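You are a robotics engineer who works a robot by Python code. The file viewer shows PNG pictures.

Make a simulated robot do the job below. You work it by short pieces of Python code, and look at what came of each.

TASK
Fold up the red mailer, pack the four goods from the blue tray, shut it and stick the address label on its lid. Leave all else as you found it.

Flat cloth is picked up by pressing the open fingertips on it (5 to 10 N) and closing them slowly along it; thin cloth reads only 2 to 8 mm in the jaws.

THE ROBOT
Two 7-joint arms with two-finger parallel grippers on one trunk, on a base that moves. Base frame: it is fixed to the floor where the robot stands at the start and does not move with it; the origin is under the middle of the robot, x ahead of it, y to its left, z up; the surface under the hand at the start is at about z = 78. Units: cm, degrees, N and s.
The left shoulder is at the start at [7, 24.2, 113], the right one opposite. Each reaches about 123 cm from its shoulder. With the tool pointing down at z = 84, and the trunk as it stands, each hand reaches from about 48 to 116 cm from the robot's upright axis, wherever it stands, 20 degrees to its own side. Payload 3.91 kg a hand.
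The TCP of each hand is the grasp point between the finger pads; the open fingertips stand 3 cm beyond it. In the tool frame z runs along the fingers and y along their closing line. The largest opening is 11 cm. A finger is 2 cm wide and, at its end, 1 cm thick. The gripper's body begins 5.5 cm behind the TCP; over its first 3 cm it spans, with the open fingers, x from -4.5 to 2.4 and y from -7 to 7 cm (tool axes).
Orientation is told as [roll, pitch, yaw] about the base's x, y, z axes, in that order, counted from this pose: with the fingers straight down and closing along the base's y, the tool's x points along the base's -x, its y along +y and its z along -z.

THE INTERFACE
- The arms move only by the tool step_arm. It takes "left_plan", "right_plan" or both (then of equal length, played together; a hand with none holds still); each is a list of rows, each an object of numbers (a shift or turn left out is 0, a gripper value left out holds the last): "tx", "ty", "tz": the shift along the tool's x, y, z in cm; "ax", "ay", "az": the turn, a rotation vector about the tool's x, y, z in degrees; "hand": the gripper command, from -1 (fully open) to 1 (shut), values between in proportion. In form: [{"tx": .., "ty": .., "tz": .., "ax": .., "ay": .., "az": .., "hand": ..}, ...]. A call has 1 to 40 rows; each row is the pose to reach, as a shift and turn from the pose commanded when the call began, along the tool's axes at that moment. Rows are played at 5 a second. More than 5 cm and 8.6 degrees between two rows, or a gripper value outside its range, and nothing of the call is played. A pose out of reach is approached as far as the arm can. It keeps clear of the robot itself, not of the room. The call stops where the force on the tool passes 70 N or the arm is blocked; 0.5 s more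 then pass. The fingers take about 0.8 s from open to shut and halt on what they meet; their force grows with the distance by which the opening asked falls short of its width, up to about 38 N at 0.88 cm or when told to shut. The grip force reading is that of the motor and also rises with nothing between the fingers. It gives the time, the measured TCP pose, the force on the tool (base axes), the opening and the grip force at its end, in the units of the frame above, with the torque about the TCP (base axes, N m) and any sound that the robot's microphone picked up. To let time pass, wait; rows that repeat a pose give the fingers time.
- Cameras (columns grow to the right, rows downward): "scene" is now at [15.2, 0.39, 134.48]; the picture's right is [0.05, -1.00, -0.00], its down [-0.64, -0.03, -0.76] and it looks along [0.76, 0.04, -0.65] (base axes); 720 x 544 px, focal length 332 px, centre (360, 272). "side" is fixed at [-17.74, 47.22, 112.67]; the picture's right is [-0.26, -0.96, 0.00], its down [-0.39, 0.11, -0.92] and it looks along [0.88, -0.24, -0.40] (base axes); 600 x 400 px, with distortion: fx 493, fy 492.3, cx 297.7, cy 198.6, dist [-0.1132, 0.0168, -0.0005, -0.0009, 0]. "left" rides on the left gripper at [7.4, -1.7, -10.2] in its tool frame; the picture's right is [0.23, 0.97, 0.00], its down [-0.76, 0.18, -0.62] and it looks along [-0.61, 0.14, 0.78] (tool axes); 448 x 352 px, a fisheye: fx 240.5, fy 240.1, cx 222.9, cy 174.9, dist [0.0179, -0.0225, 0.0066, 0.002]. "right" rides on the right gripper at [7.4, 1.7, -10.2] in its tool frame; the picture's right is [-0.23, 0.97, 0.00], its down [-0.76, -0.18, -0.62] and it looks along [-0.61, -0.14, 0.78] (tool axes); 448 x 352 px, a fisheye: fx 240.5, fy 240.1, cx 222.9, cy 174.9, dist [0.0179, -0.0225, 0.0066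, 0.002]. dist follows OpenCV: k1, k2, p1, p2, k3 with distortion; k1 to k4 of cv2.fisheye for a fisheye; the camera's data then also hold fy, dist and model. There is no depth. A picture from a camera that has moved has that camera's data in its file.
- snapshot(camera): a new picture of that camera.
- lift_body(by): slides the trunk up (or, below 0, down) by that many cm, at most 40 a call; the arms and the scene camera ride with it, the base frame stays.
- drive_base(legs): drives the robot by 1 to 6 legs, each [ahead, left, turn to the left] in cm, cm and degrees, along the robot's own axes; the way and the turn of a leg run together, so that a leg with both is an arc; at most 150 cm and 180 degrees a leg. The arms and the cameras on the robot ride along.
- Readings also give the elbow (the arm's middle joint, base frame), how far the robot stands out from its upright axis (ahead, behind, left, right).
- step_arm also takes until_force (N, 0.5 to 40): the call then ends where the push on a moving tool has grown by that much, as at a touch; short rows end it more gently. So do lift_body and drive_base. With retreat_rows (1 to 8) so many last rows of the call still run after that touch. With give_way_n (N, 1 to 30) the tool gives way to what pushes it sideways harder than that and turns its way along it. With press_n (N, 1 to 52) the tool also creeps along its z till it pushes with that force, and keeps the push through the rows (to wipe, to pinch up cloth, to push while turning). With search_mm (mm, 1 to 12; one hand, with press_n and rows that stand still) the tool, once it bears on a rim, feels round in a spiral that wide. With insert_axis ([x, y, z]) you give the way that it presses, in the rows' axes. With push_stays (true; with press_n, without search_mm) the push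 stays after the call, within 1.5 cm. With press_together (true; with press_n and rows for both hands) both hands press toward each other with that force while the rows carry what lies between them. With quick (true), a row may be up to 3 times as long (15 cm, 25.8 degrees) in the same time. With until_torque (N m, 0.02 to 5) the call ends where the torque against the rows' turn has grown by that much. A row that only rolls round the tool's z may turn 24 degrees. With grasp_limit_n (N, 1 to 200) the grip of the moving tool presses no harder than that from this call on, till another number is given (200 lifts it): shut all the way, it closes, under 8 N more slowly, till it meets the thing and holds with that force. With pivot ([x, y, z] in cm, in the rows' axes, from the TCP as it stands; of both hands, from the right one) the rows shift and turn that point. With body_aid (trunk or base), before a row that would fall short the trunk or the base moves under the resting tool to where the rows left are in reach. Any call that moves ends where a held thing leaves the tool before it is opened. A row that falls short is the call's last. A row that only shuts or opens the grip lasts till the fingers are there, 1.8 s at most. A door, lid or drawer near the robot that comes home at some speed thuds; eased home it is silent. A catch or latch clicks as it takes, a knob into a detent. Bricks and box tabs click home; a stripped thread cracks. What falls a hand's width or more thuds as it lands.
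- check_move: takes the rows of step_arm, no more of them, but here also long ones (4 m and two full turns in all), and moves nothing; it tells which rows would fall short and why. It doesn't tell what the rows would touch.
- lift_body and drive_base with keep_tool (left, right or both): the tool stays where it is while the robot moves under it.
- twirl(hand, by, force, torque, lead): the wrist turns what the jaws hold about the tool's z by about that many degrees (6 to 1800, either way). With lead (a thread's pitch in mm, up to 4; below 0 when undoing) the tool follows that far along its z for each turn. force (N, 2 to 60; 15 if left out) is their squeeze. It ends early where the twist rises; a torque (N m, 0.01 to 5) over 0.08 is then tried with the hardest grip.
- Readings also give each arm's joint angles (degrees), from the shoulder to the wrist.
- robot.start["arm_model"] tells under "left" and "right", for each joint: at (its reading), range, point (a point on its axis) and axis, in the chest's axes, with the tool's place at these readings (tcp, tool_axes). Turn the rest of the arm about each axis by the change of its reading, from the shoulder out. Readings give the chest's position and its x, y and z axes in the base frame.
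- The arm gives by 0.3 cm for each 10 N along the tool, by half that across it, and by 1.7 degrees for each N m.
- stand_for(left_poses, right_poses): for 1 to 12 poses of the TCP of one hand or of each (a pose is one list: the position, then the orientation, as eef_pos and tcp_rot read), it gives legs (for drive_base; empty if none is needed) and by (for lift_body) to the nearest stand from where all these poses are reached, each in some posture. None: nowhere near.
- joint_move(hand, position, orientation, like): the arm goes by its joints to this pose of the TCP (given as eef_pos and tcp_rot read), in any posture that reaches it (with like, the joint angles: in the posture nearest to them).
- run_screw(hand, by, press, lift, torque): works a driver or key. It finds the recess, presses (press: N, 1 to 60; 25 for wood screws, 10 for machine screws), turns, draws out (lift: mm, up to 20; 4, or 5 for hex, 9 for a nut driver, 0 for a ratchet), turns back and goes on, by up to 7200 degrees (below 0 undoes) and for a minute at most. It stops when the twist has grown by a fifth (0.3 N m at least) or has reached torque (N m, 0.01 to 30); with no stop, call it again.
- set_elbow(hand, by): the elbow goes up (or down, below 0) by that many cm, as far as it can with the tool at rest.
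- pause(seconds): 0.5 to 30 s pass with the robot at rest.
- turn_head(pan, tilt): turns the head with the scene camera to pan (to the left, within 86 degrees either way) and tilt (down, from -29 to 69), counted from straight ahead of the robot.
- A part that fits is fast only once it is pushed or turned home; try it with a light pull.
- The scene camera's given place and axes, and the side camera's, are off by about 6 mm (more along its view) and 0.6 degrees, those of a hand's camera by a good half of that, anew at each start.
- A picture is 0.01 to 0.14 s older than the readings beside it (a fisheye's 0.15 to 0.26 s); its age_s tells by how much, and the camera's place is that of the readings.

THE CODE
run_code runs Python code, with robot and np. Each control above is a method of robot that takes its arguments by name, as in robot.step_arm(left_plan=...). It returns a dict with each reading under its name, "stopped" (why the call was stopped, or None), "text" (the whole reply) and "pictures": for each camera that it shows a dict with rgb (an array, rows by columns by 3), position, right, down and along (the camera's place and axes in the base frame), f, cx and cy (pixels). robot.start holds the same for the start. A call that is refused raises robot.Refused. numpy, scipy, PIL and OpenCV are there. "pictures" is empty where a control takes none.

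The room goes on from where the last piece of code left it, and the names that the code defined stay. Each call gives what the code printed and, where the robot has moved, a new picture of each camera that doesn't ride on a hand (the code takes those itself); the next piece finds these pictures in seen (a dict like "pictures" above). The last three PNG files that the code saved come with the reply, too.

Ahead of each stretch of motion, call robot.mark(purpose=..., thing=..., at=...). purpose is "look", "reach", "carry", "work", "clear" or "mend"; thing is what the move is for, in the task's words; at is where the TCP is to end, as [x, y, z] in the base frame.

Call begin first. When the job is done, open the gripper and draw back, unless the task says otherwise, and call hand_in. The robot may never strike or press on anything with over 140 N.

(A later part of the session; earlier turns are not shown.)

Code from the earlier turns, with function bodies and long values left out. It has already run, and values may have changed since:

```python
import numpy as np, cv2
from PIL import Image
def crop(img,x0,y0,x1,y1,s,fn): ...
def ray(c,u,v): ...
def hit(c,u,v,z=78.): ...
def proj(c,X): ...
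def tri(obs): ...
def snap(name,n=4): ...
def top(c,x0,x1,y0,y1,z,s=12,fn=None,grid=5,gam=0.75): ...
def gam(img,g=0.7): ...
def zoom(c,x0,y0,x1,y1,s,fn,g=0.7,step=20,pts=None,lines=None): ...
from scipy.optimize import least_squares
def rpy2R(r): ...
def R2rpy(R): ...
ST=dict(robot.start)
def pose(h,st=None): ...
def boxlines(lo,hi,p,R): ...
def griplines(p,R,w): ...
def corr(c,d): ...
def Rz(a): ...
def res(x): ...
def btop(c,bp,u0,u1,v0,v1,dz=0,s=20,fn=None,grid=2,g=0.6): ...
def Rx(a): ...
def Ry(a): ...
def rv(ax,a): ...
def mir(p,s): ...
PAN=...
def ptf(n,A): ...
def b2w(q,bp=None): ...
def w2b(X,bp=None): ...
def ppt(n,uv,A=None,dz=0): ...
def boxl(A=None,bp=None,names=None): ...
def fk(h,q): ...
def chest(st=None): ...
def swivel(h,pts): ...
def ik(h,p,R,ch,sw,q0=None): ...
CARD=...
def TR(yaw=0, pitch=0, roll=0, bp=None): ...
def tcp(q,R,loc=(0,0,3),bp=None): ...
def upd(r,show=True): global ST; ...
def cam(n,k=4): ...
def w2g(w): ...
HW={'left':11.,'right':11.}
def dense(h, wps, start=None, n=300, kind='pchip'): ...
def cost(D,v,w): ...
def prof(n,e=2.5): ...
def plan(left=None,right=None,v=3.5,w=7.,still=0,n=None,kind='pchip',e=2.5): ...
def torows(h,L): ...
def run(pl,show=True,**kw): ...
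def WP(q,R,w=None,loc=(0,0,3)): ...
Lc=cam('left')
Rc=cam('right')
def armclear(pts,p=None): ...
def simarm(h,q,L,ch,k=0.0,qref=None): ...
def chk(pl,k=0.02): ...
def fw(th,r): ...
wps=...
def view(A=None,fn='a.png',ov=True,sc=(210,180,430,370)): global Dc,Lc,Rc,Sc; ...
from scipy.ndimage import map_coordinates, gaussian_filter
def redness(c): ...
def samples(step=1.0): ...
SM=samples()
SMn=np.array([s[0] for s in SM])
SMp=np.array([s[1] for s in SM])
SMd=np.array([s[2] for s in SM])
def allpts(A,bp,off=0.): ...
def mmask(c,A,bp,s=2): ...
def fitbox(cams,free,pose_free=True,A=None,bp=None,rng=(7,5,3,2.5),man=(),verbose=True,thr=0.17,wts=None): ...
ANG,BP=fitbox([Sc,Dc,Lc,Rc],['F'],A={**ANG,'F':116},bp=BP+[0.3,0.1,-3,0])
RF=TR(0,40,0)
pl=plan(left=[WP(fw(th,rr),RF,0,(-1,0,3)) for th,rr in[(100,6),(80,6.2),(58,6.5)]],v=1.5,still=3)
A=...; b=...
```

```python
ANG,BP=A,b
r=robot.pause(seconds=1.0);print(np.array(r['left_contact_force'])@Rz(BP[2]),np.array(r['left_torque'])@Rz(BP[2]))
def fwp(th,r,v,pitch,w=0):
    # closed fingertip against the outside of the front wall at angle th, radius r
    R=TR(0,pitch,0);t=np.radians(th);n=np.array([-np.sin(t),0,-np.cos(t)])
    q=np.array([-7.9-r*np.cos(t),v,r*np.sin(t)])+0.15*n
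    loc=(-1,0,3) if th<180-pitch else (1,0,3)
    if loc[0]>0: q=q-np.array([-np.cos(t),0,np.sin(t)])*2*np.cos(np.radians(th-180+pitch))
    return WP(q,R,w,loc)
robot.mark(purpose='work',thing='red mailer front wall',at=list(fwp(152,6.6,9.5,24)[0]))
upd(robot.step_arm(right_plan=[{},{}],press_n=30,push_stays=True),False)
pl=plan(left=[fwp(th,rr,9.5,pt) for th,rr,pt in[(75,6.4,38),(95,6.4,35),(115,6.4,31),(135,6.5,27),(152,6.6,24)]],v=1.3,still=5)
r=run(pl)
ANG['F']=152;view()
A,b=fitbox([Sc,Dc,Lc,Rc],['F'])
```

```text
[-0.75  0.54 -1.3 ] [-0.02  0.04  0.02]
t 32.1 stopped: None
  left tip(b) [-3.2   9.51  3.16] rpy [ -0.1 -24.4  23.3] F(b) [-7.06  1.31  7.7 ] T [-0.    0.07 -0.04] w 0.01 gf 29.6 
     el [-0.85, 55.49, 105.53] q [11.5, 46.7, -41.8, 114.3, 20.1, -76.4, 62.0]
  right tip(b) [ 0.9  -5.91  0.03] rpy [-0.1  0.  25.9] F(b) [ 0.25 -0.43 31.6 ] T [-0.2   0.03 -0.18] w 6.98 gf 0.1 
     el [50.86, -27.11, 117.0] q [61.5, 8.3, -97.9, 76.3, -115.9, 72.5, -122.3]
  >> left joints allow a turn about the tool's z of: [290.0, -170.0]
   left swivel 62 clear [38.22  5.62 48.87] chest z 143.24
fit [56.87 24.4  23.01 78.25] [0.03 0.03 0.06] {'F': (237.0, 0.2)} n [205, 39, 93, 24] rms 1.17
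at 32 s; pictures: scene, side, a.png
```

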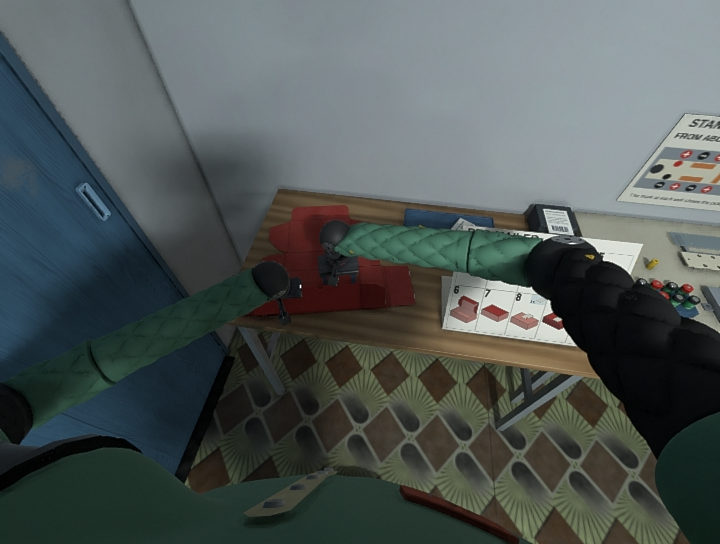

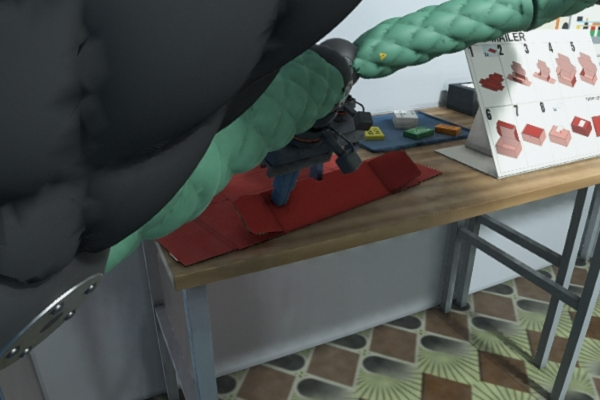

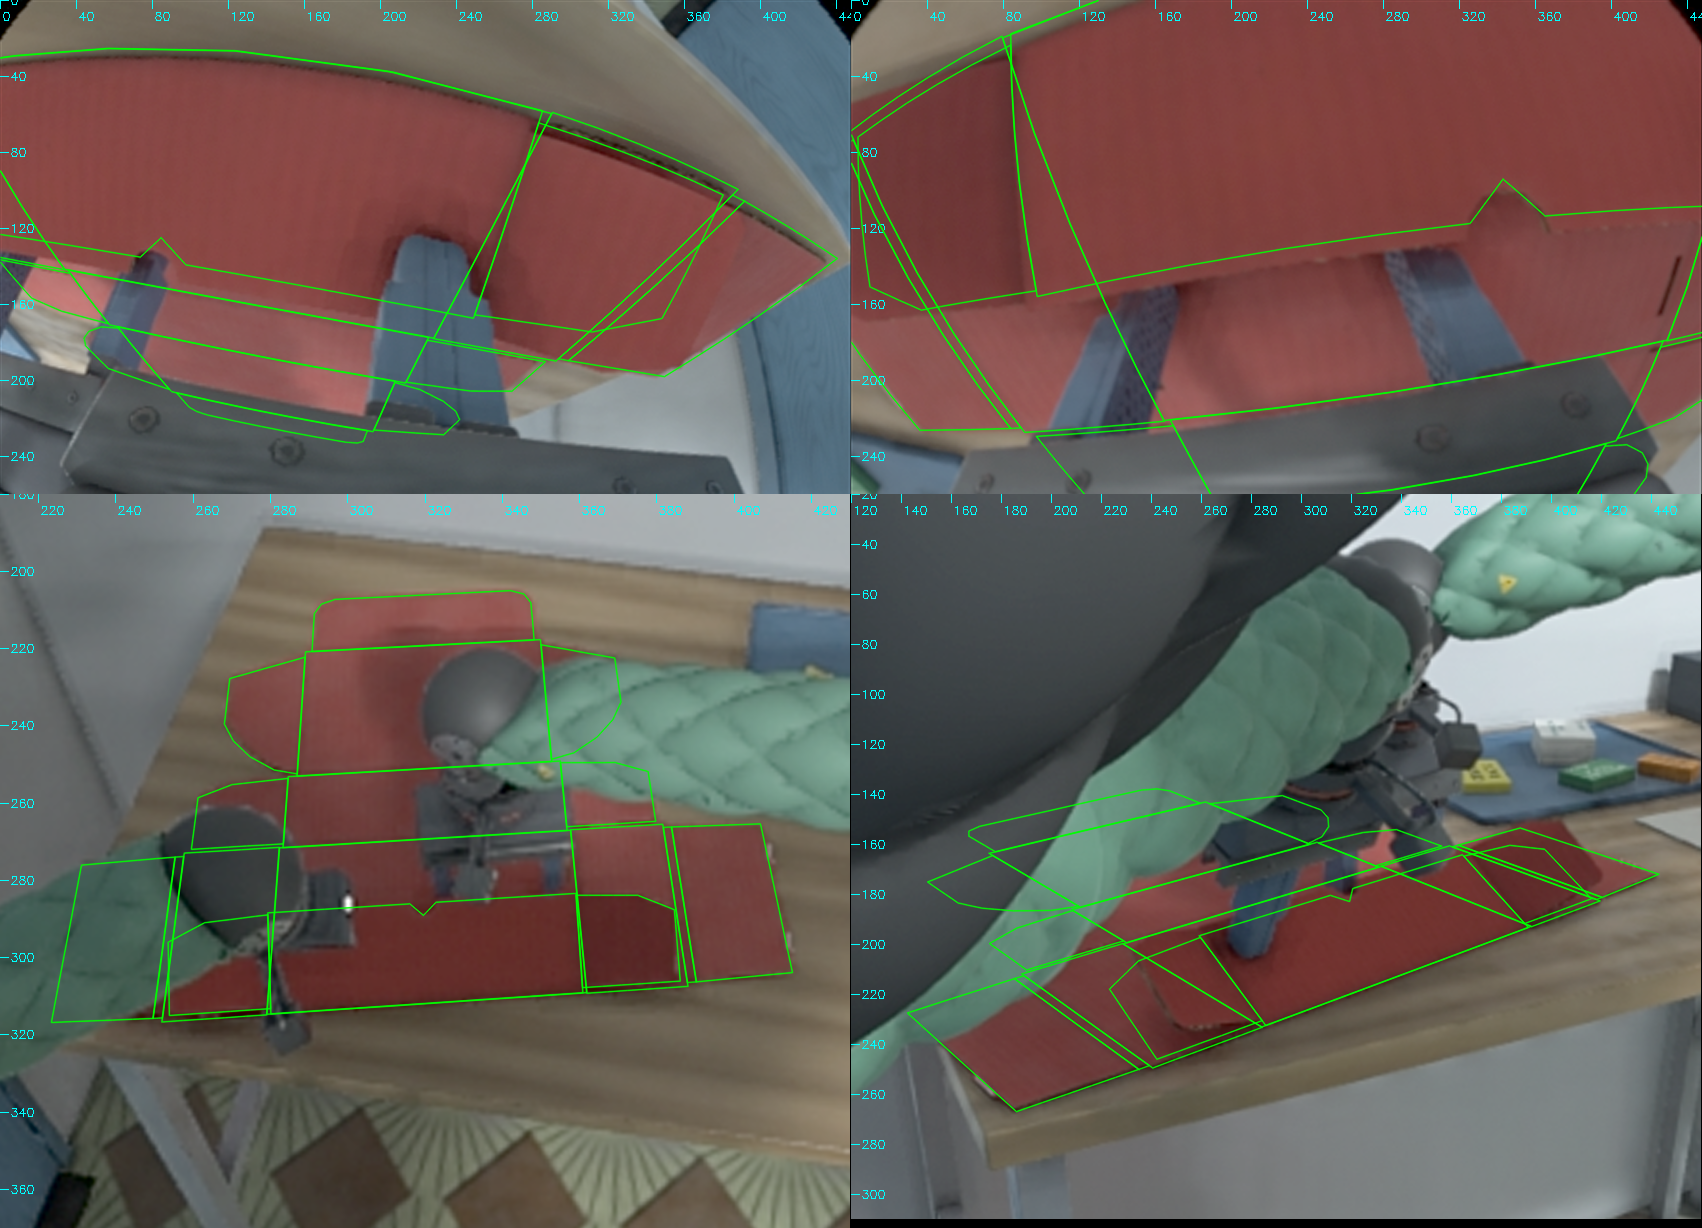

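```python
BP=b
KEEP={'f152':(Sc,Lc,Rc,Dc)}
robot.mark(purpose='clear',thing='red mailer front wall',at=list(fwp(62,7.4,10.5,20)[0]))
pl=plan(left=[fwp(th,rr,v,pt) for th,rr,v,pt in[(135,6.5,9.5,24),(115,6.5,9.5,24),(90,6.6,9.7,24),(62,7.2,10.5,28)]],v=1.6,still=2)
r=run(pl)
view(ov=False)
for f0 in (70,85): A,b=fitbox([Sc,Dc,Lc,Rc],['F','fel','fer'],A={**ANG,'F':f0})
```

```text
t 34.5 stopped: None
  left tip(b) [-12.08  10.51   5.65] rpy [ -0.3 -27.7  23.4] F(b) [ 0.27  0.64 -0.7 ] T [-0.03  0.02  0.  ] w 0.01 gf 29.5 
     el [-6.3, 57.22, 107.5] q [3.8, 51.2, -42.0, 125.6, 12.4, -77.9, 69.2]
  right tip(b) [ 0.82 -5.81  0.03] rpy [-0.1  0.  25.9] F(b) [-0.47 -1.87 29.1 ] T [-0.15  0.01 -0.18] w 6.98 gf 0.0 
     el [50.87, -27.86, 116.99] q [61.6, 8.5, -97.9, 76.5, -116.0, 72.6, -122.1]
  >> left joints allow a turn about the tool's z of: [300.0, -160.0]
   left swivel 65 clear [39.7   2.45 58.12] chest z 143.08
fit [56.74 24.35 23.26 78.25] [0.02 0.03 0.07] {'F': (73.1, 1.1), 'fel': (-7.9, 1.1), 'fer': (-8.1, 1.0)} n [128, 61, 112, 18] rms 1.09
fit [56.73 24.38 23.23 78.25] [0.02 0.03 0.07] {'F': (75.1, 1.0), 'fel': (9.1, 2.3), 'fer': (-9.0, 1.0)} n [127, 58, 115, 18] rms 1.11
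at 35 s; pictures: scene, side, a.png
```

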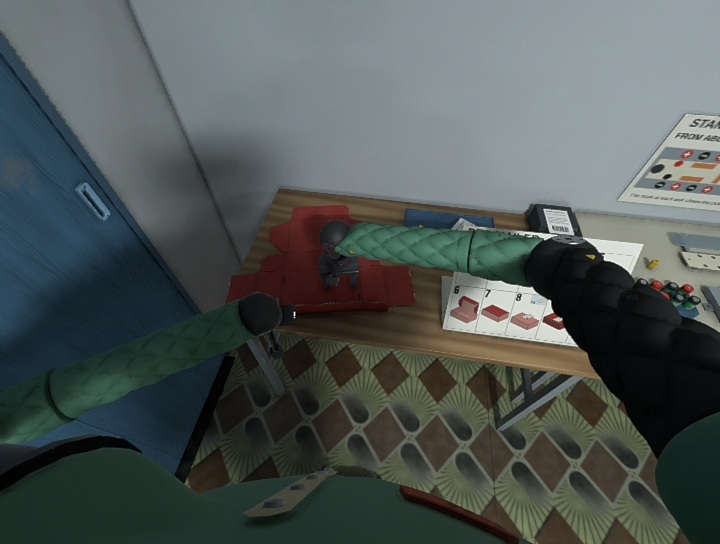

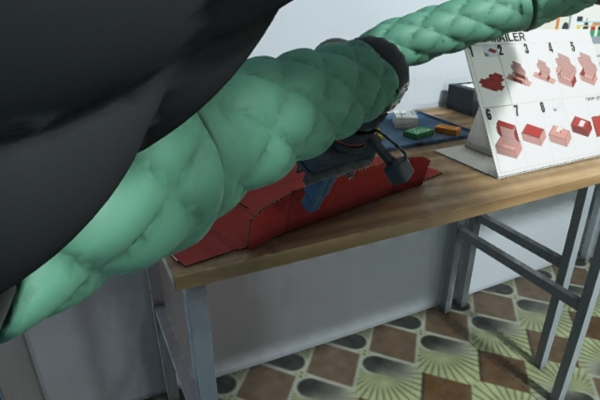

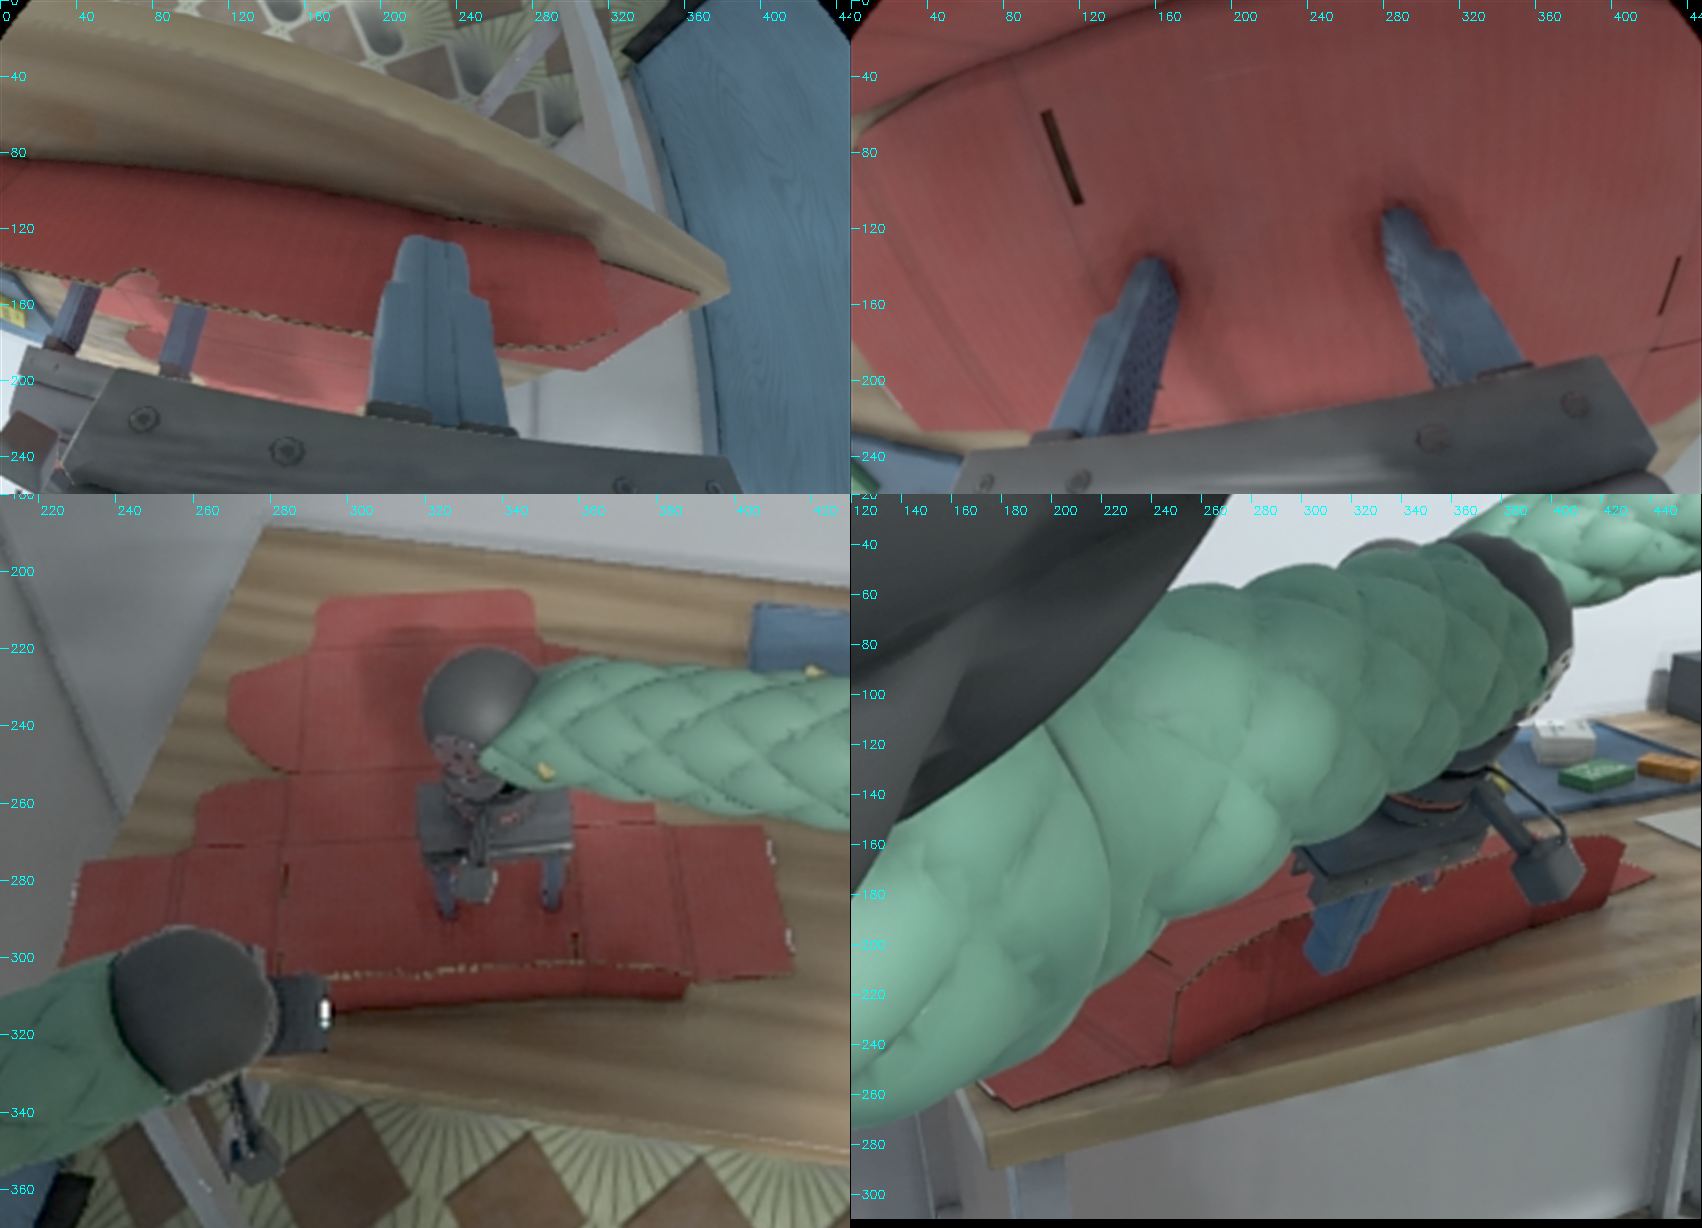

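```python
ANG,BP=fitbox([Sc,Dc,Lc,Rc],['F','fel','fer'],A={**ANG,'F':74,'fel':-9,'fer':-9})
tests=[('left','ear0',(-15,17,3),TR(-90,15,0)),('left','ear1',(-9,6,4),TR(-90,15,0)),('left','hold',(0,5,0),TR()),('left','lwing0',(0,28,0),TR()),('left','lwing1',(0,15,7),TR(0,0,-50)),('left','lbe',(11,18,0),TR()),
('right','hold',(1,-6,0),TR()),('right','rwing',(0,-28,0),TR()),('right','bear',(11,-19,0),TR()),('right','fear',(-15,-17,3),TR(-90,15,0))]
for bx,by,hd in [(-7.2,-8.9,9.6),(-7,-17,9.6),(-7,-17,18),(-7,-22,18)]:
    ch=(np.array([bx,by,143])+Rz(hd)@[1.2,0,0],Rz(hd));print('stand',bx,by,hd)
    for h,n,q,R in tests:
        s=''
        for sw in (60,85):
            p=tcp(q,R);qq,e,pts,sw2=ik(h,p,R,ch,sw,ST[h+'_joint angles'])
            s+=' | e%.1f q%s c%3.0f w%3.0f'%(e,np.round(qq).astype(int),*armclear(pts,p)[:2])
        print('%-6s'%n,s)
```

```text
fit [56.74 24.36 23.25 78.25] [0.02 0.03 0.07] {'F': (75.0, 1.1), 'fel': (-8.8, 0.9), 'fer': (-9.0, 1.0)} n [128, 62, 112, 17] rms 1.11
stand -7.2 -8.9 9.6
ear0    | e0.0 q[-11  47 -22 123  25 -81 -38] c 46 w  5 | e0.0 q[ 12  64 -54 123  30 -71 -17] c 46 w -3
ear1    | e0.0 q[ 13  45 -44 117  27 -85 -26] c 35 w  7 | e0.0 q[ 41  55 -81 117  36 -73  -7] c 35 w  2
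hold    | e0.0 q[ 24  40 -47  98  45 -88  54] c 35 w 12 | e0.0 q[ 47  48 -80  98  59 -72  66] c 35 w  7
lwing0  | e0.0 q[  4  46 -18  98  45 -88  32] c 57 w  6 | e0.0 q[ 21  61 -49  98  59 -72  44] c 57 w -2
lwing1  | e0.0 q[  2  46 -14  96  92 -67  16] c 52 w  5 | e0.0 q[ 16  62 -43  96 111 -48  11] c 52 w -2
lbe     | e0.0 q[ 25  42 -37  84  48 -85  36] c 50 w 10 | e0.0 q[ 44  51 -70  84  64 -71  46] c 50 w  5
hold    | e0.0 q[  48    7  -79   75 -131   84 -128] c 10 w 57 | e0.0 q[  63    7 -101   75 -113   70 -119] c 10 w 57
rwing   | e0.0 q[  42   24  -67   83 -132   85 -141] c -1 w 79 | e0.0 q[  60   26  -94   83 -116   71 -131] c -1 w 79
bear    | e0.0 q[  51    9  -71   62 -129   81 -144] c  2 w 68 | e0.0 q[  63   10  -95   62 -109   70 -137] c  1 w 68
fear    | e0.0 q[  37   29  -78  110 -150   83  -27] c 13 w 72 | e0.0 q[  60   28 -104  110 -141   71   -9] c 13 w 72
stand -7 -17 9.6
ear0    | e0.0 q[-17  45  -9 120  29 -79 -49] c 46 w 13 | e0.0 q[ -4  64 -33 120  34 -67 -29] c 46 w  4
ear1    | e0.0 q[  5  47 -31 115  30 -82 -36] c 35 w 14 | e0.0 q[ 30  60 -67 115  38 -70 -18] c 35 w  7
hold    | e0.0 q[ 21  42 -39  95  46 -87  45] c 35 w 18 | e0.0 q[ 42  52 -73  95  60 -72  57] c 35 w 12
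lwing0  | e0.0 q[  4  47 -12  92  46 -87  23] c 57 w 13 | e0.0 q[ 17  62 -41  92  61 -72  34] c 57 w  5
lwing1  | e0.0 q[  2  46  -9  89  96 -73   9] c 52 w 13 | e0.0 q[ 13  62 -36  89 115 -55   4] c 52 w  5
lbe     | e0.0 q[ 25  43 -32  78  49 -85  28] c 50 w 17 | e0.0 q[ 42  53 -65  78  66 -71  37] c 50 w 11
hold    | e0.0 q[  51   -2  -81   65 -129   82 -128] c 11 w 57 | e0.0 q[  63   -2 -102   65 -110   70 -121] c 11 w 57
rwing   | e0.0 q[  46   17  -71   77 -131   84 -138] c -1 w 79 | e0.0 q[  62   18  -96   77 -114   71 -129] c -1 w 79
bear    | e0.0 q[  53    0  -74   52 -128   79 -144] c  2 w 68 | e0.0 q[  64    1  -97   52 -107   69 -138] c  2 w 68
fear    | e0.0 q[  42   21  -83  104 -149   84  -23] c 13 w 72 | e0.0 q[  62   19 -106  104 -138   72   -6] c 13 w 72
stand -7 -17 18
ear0    | e0.0 q[ -2  47 -26 117  30 -80 -47] c 46 w 12 | e0.0 q[ 22  62 -60 117  36 -67 -28] c 46 w  3
ear1    | e0.0 q[ 18  44 -46 112  31 -82 -36] c 35 w 14 | e0.0 q[ 45  52 -82 112  40 -70 -18] c 35 w  7
hold    | e0.0 q[ 31  36 -51  91  47 -87  45] c 35 w 18 | e0.0 q[ 52  43 -83  91  62 -72  56] c 35 w 13
lwing0  | e0.0 q[ 18  44 -29  88  47 -86  24] c 57 w 13 | e0.0 q[ 36  56 -62  88  63 -71  34] c 57 w  5
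lwing1  | e0.0 q[ 16  45 -26  85  97 -72   9] c 52 w 12 | e0.0 q[ 33  57 -58  85 117 -55   4] c 52 w  5
lbe     | e0.0 q[ 36  36 -45  73  50 -83  27] c 50 w 18 | e0.0 q[ 52  44 -76  73  67 -70  35] c 50 w 13
hold    | e0.0 q[  49    8  -76   72 -130   83 -124] c  9 w 57 | e0.0 q[  63    8  -99   72 -112   70 -116] c  9 w 57
rwing   | e0.0 q[  41   25  -65   83 -132   85 -135] c -1 w 79 | e0.0 q[  59   29  -92   83 -116   71 -126] c -2 w 79
bear    | e0.0 q[  51   11  -69   61 -129   81 -140] c  0 w 68 | e0.0 q[  63   13  -93   61 -109   70 -133] c  0 w 68
fear    | e0.0 q[  38   28  -77  108 -150   85  -20] c 13 w 72 | e0.0 q[  60   28 -103  108 -140   73   -3] c 13 w 72
stand -7 -22 18
ear0    | e0.0 q[ -4  46 -20 114  33 -78 -53] c 46 w 17 | e0.0 q[ 16  63 -51 114  39 -66 -35] c 46 w  8
ear1    | e0.0 q[ 15  45 -40 110  33 -81 -42] c 35 w 18 | e0.0 q[ 41  55 -76 110  42 -68 -25] c 35 w 11
hold    | e0.0 q[ 30  38 -48  88  47 -86  40] c 35 w 22 | e0.0 q[ 50  45 -80  88  63 -71  50] c 35 w 16
lwing0  | e0.0 q[ 19  45 -27  83  48 -85  19] c 57 w 17 | e0.0 q[ 36  56 -59  83  64 -71  28] c 57 w 10
lwing1  | e0.0 q[ 18  45 -24  80  98 -75   5] c 52 w 17 | e0.0 q[ 34  57 -56  80 119 -59  -1] c 52 w 10
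lbe     | e0.0 q[ 37  37 -43  68  50 -83  22] c 50 w 22 | e0.0 q[ 52  44 -74  68  69 -70  30] c 50 w 17
hold    | e0.0 q[  51    2  -78   64 -129   82 -125] c 10 w 57 | e0.0 q[  63    3 -100   64 -110   70 -118] c  9 w 57
rwing   | e0.0 q[  44   21  -68   79 -131   85 -134] c -1 w 79 | e0.0 q[  60   24  -94   79 -114   71 -125] c -2 w 79
bear    | e0.0 q[  53    6  -71   54 -128   79 -140] c  1 w 68 | e0.0 q[  63    7  -94   54 -107   69 -134] c  1 w 68
fear    | e0.0 q[  41   23  -80  104 -149   85  -18] c 13 w 72 | e0.0 q[  62   23 -104  104 -138   73   -2] c 13 w 72
at 35 s; pictures: none, as the robot has not moved
```

```python
robot.mark(purpose='reach',thing='red mailer left front ear',at=list(tcp((-15,17,3),TR(-90,15,0))))
r=upd(robot.drive_base(legs=[[0,-7.5,0]],keep_tool='both'))
print(ST['robot x, y, heading'],ST['chest position'])
view()
ANG,BP=fitbox([Sc,Dc,Lc,Rc],['F','fel','fer'])
```

```text
t 36.7 stopped: None
  left tip(b) [-11.88  10.59   5.45] rpy [ -0.3 -27.7  23.4] F(b) [ 0.59  0.62 -0.4 ] T [-0.01 -0.01 -0.01] w 0.01 gf 29.4 
     el [-7.68, 54.55, 113.52] q [0.7, 59.3, -38.7, 124.5, 17.0, -69.8, 69.4]
  right tip(b) [ 0.93 -5.82  0.03] rpy [-0.1  0.  25.9] F(b) [-2.79 -2.94 30.8 ] T [-0.13  0.05 -0.13] w 6.98 gf 0.1 
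     el [51.11, -27.71, 116.48] q [61.3, 0.7, -97.8, 68.8, -115.2, 72.9, -122.2]
[-6.09, -15.83, 9.6] [-5.27, -15.41, 143.19]
fit [56.78 24.46 23.22 78.25] [0.02 0.03 0.07] {'F': (75.4, 0.8), 'fel': (-8.4, 1.1), 'fer': (-9.5, 1.0)} n [120, 79, 109, 17] rms 1.15
at 37 s; pictures: scene, side, a.png
```

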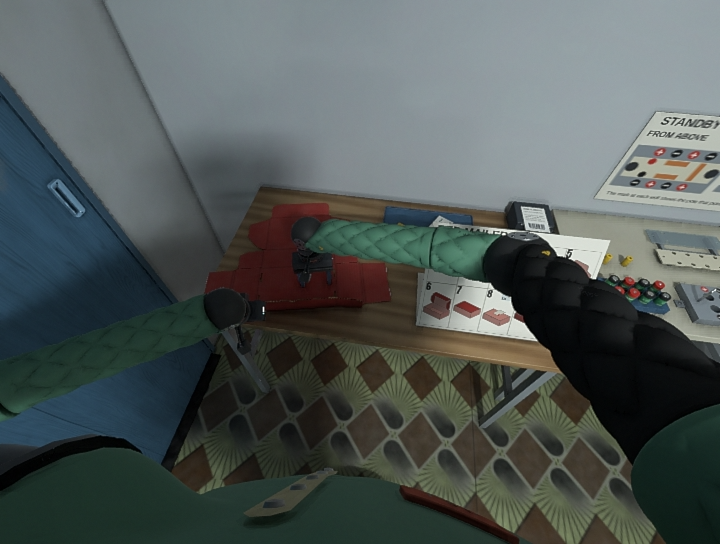

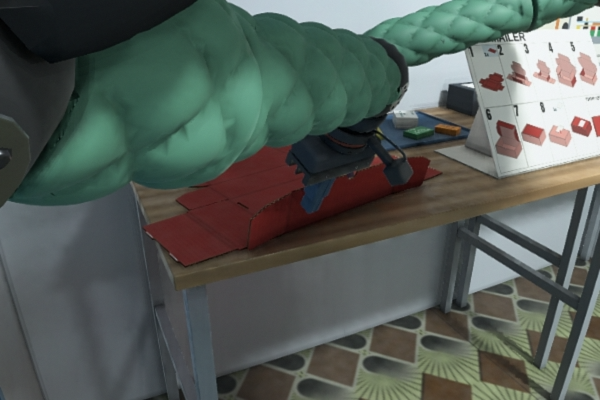

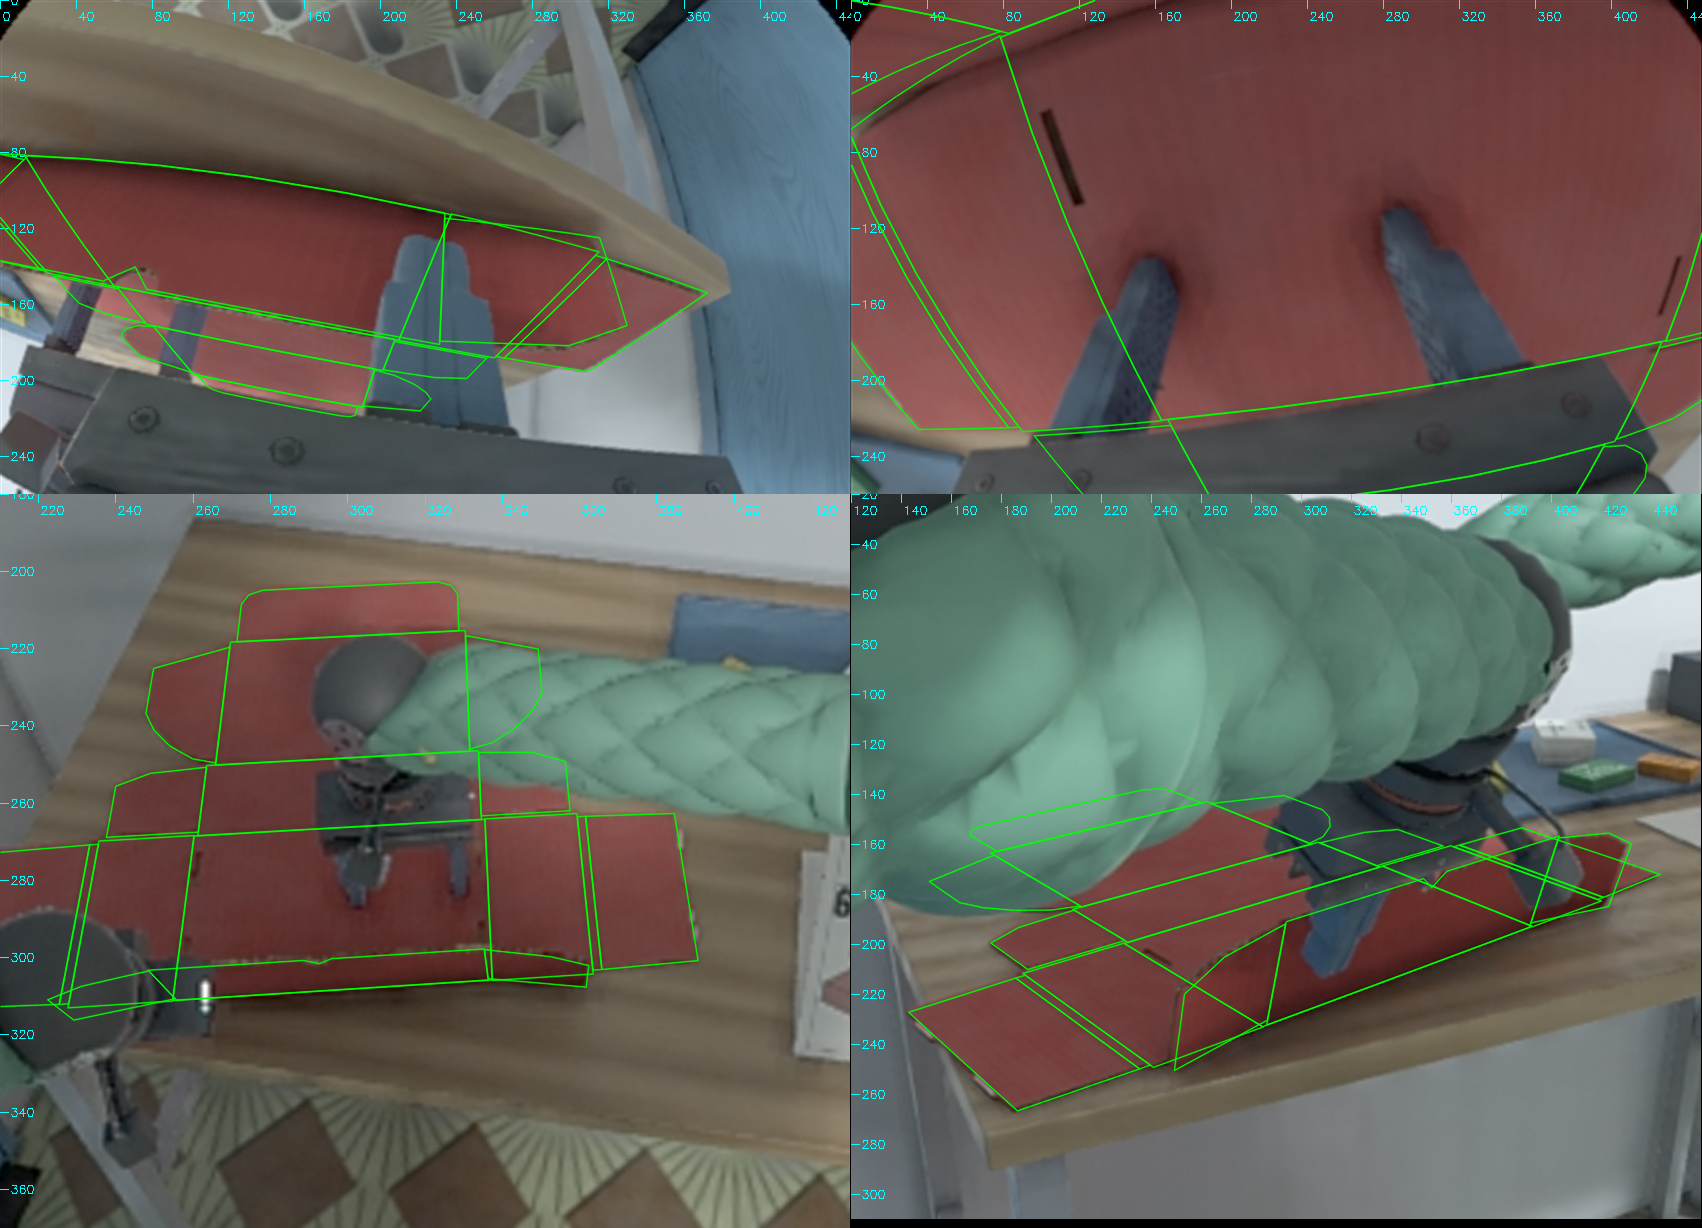

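```python
from matplotlib.path import Path as MPath
def _grid(o):
    o=np.array(o,float);lo,hi=o.min(0),o.max(0)
    G=np.stack(np.meshgrid(np.arange(lo[0],hi[0],.5),np.arange(lo[1],hi[1],.5)),-1).reshape(-1,2);G=G[MPath(o).contains_points(G)]
    E=np.concatenate([np.linspace(o[i],o[(i+1)%len(o)],max(2,int(np.linalg.norm(o[i]-o[(i+1)%len(o)])/.3))) for i in range(len(o))])
    return np.vstack([G,E])
PG={n:_grid(PAN[n][3]) for n in PAN}
def gparts(h,w):
    s=-1 if h=='left' else 1;yb=max(6,w/2+1.5)
    return {'f+':[((-1,w/2,.2),(1,w/2+1,3)),((-1,w/2,-5.5),(1,w/2+1.5,.2))],'f-':[((-1,-w/2-1,.2),(1,-w/2,3)),((-1,-w/2-1.5,-5.5),(1,-w/2,.2))],
     'body':[((-4.5,-6,-12),(2.4,6,-5.5)),((-1.5,-yb,-8),(1.5,yb,-5.5))],'cam':[((6,1.7*s-2,-13.5),(10.3,1.7*s+2,-9)),((3,1.7*s-1.5,-16.5),(9,1.7*s+1.5,-12))],'wrist':[((-4,-4,-17),(4,4,-12)),((-5,-5,-26),(5,5,-16))]}
def sdf(Q,lo,hi):
    lo,hi=np.array(lo),np.array(hi);d=np.maximum(lo-Q,Q-hi);return np.linalg.norm(np.maximum(d,0),axis=1)+np.minimum(d.max(1),0)
def gcloud(h,p,R,w):
    out=[]
    for bs in gparts(h,w).values():
        for lo,hi in bs: out.append(np.stack(np.meshgrid(*[np.linspace(a,b,max(2,int((b-a)/1.5)+1)) for a,b in zip(lo,hi)]),-1).reshape(-1,3))
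    return np.vstack(out)@R.T+p
def clear(h,L,A=None,other=None,skip=(),lim=2.0,each=False):
    # A: angles or function of the row's index
    o='left' if h=='right' else 'right';best={}
    for i,(p,R,w) in enumerate(L):
        a=A(i) if callable(A) else (A or ANG)
        C={n:b2w(ppt(n,PG[n],a)) for n in PAN if n not in skip}
        C['otherhand']=gcloud(o,*(other[min(i,len(other)-1)] if other else (*pose(o),HW[o])));C['card']=CARD
        for n,X in C.items():
            Q=(X-p)@R
            for k,bs in gparts(h,w).items():
                d=min(sdf(Q,*b).min() for b in bs)
                if d<best.get((k,n),(lim,))[0]: best[(k,n)]=(round(float(d),2),i)
        z=gcloud(h,p,R,w)[:,2].min()-BP[3]
        if z<best.get(('low','z'),(lim,))[0]: best[('low','z')]=(round(float(z),2),i)
    print(h,'near:',best)
def earpath(s,thF,ht=4.0,rho=5.6,w0=6.5):
    # s=+1 left ear, -1 right ear; the +y finger pushes
    t=np.radians(thF);H=np.array([-np.cos(t),0,np.sin(t)]);N=np.array([np.sin(t),0,np.cos(t)]);V=np.array([0,s,0.]);O=np.array([-7.9,11.75*s,0])
    R=TR(-90,90-thF,0);out=[]
    for psi in (-30,-10,15,40,65,90,110,130,150,169.5):
        a=np.radians(psi);n=rho*np.sin(a);w=w0 if psi<=90 else max(0.7,n-0.5+(0.8 if psi<=110 else 0.35 if psi<160 else 0.2))
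        out.append(WP(O+H*ht+V*rho*np.cos(a)+N*n,R,w,(0,w/2+.5,3)))
    return out
ep=earpath(1,75)
pa=plan(left=[WP((-14.5,13.5,4.8),TR(-45,21,0),3),ep[0]],v=2.5,w=8)
clear('left',pa['left']);chk(pa)
```

```text
Traceback (most recent call last):
  File "code24", line 2, in <module>
    from matplotlib.path import Path as MPath
ModuleNotFoundError: No module named 'matplotlib'
at 37 s; pictures: none, as the robot has not moved
```

```python
def _grid(o):
    o=np.array(o,float);lo,hi=o.min(0),o.max(0)
    G=np.stack(np.meshgrid(np.arange(lo[0],hi[0],.5),np.arange(lo[1],hi[1],.5)),-1).reshape(-1,2)
    G=G[[cv2.pointPolygonTest(o.astype(np.float32),(float(a),float(b)),False)>=0 for a,b in G]]
    E=np.concatenate([np.linspace(o[i],o[(i+1)%len(o)],max(2,int(np.linalg.norm(o[i]-o[(i+1)%len(o)])/.3))) for i in range(len(o))])
    return np.vstack([G,E])
PG={n:_grid(PAN[n][3]) for n in PAN}
def gparts(h,w):
    s=-1 if h=='left' else 1;yb=max(6,w/2+1.5)
    return {'f+':[((-1,w/2,.2),(1,w/2+1,3)),((-1,w/2,-5.5),(1,w/2+1.5,.2))],'f-':[((-1,-w/2-1,.2),(1,-w/2,3)),((-1,-w/2-1.5,-5.5),(1,-w/2,.2))],
     'body':[((-4.5,-6,-12),(2.4,6,-5.5)),((-1.5,-yb,-8),(1.5,yb,-5.5))],'cam':[((6,1.7*s-2,-13.5),(10.3,1.7*s+2,-9)),((3,1.7*s-1.5,-16.5),(9,1.7*s+1.5,-12))],'wrist':[((-4,-4,-17),(4,4,-12)),((-5,-5,-26),(5,5,-16))]}
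def sdf(Q,lo,hi):
    lo,hi=np.array(lo),np.array(hi);d=np.maximum(lo-Q,Q-hi);return np.linalg.norm(np.maximum(d,0),axis=1)+np.minimum(d.max(1),0)
def gcloud(h,p,R,w):
    out=[]
    for bs in gparts(h,w).values():
        for lo,hi in bs: out.append(np.stack(np.meshgrid(*[np.linspace(a,b,max(2,int((b-a)/1.5)+1)) for a,b in zip(lo,hi)]),-1).reshape(-1,3))
    return np.vstack(out)@R.T+p
def clear(h,L,A=None,other=None,skip=(),lim=2.0):
    o='left' if h=='right' else 'right';best={}
    for i,(p,R,w) in enumerate(L):
        a=A(i) if callable(A) else (A or ANG)
        C={n:b2w(ppt(n,PG[n],a)) for n in PAN if n not in skip}
        C['otherhand']=gcloud(o,*(other[min(i,len(other)-1)] if other else (*pose(o),HW[o])));C['card']=CARD
        for n,X in C.items():
            Q=(X-p)@R
            for k,bs in gparts(h,w).items():
                d=min(sdf(Q,*b).min() for b in bs)
                if d<best.get((k,n),(lim,))[0]: best[(k,n)]=(round(float(d),2),i)
        z=gcloud(h,p,R,w)[:,2].min()-BP[3]
        if z<best.get(('low','z'),(lim,))[0]: best[('low','z')]=(round(float(z),2),i)
    print(h,len(L),'near:',best)
def earpath(s,thF,ht=4.0,rho=5.6,w0=6.5):
    t=np.radians(thF);H=np.array([-np.cos(t),0,np.sin(t)]);N=np.array([np.sin(t),0,np.cos(t)]);V=np.array([0,s,0.]);O=np.array([-7.9,11.75*s,0])
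    R=TR(-90,90-thF,0);out=[]
    for psi in (-30,-10,15,40,65,90,110,130,150,169.5):
        a=np.radians(psi);n=rho*np.sin(a);w=w0 if psi<=90 else max(0.7,n-0.5+(1.0 if psi<=110 else 0.4 if psi<160 else 0.2))
        out.append(WP(O+H*ht+V*rho*np.cos(a)+N*n,R,w,(0,w/2+.5,3)))
    return out
ep=earpath(1,75)
pa=plan(left=[WP((-14.5,13.5,4.8),TR(-45,21,0),3),ep[0]],v=2.5,w=8)
clear('left',pa['left']);chk(pa)
clear('left',ep,skip=('fel',),lim=3)
```

```text
left 14 near: {('f+', 'F'): (1.67, 0), ('f-', 'F'): (1.7, 0), ('f+', 'fel'): (0.99, 13), ('low', 'z'): (1.07, 13)}
{'left': 14} every row is in reach
   left clear card/leftwall/backwall [39.67  0.76 57.93] q [ 15.  70. -58. 120.  33. -62. -18.] max|j6| 70.0 sw 96.0
left 10 near: {('low', 'z'): (1.07, 0), ('f-', 'F'): (0.23, 9), ('f+', 'F'): (0.47, 9)}
at 37 s; pictures: scene, side
```

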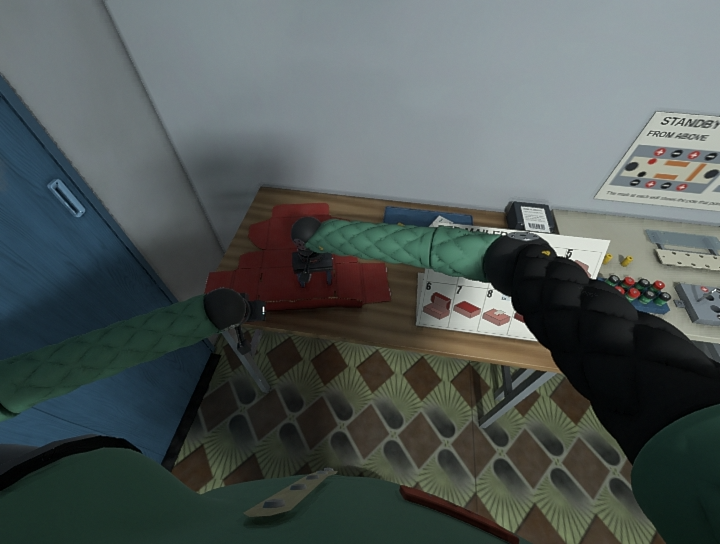

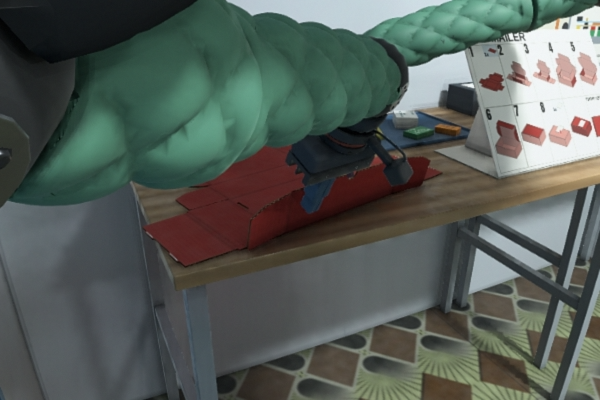

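```python
robot.mark(purpose='reach',thing='red mailer left front ear',at=list(ep[0][0]))
upd(robot.set_elbow(hand='left',by=-14),False)
pa=plan(left=[WP((-14.5,13.5,4.8),TR(-45,21,0),3),ep[0]],v=2.5,w=8)
run(pa)
robot.mark(purpose='work',thing='red mailer left front ear',at=list(ep[-1][0]))
r=run(plan(left=ep[1:],v=1.2,still=2))
ANG['fel']=172;view(sc=(190,180,410,370))
```

```text
t 41.8 stopped: None
  left tip(b) [-15.14  16.63   2.1 ] rpy [ 15.1  -0.1 -67. ] F(b) [ 0.14 -0.17  0.7 ] T [ 0.   -0.02  0.  ] w 6.81 gf 0.0 
     el [-9.48, 56.71, 117.94] q [-2.5, 64.8, -36.7, 121.2, 32.1, -66.8, -26.4]
  right tip(b) [ 0.86 -5.9   0.03] rpy [-0.1  0.  25.9] F(b) [-1.58 -2.15 29.7 ] T [-0.14  0.06 -0.2 ] w 6.98 gf 0.0 
     el [51.06, -28.13, 116.61] q [61.3, 0.7, -97.8, 68.9, -115.2, 72.8, -122.3]
  >> left joints allow a turn about the tool's z of: [160.0, -240.0]
   left swivel 86 clear [45.41  2.2  60.52] chest z 143.07
t 45.9 stopped: None
  left tip(b) [-8.6   6.53  4.01] rpy [ 15.7   0.1 -66.2] F(b) [4.81 7.4  1.6 ] T [ 0.05 -0.46  0.25] w 1.09 gf 15.0 
     el [-1.44, 51.2, 109.3] q [10.3, 52.3, -40.6, 117.3, 30.7, -79.2, -28.4]
  right tip(b) [ 0.81 -5.93  0.03] rpy [ 0.1  0.  26.6] F(b) [-2.77 -3.16 30.9 ] T [-0.16  0.14  0.09] w 6.94 gf 0.1 
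     el [50.72, -27.79, 116.59] q [61.3, 0.8, -97.9, 69.1, -115.1, 72.9, -122.6]
  >> left joints allow a turn about the tool's z of: [160.0, -210.0]
   left swivel 68 clear [35.23  9.3  51.88] chest z 143.13
at 46 s; pictures: scene, side, a.png
```

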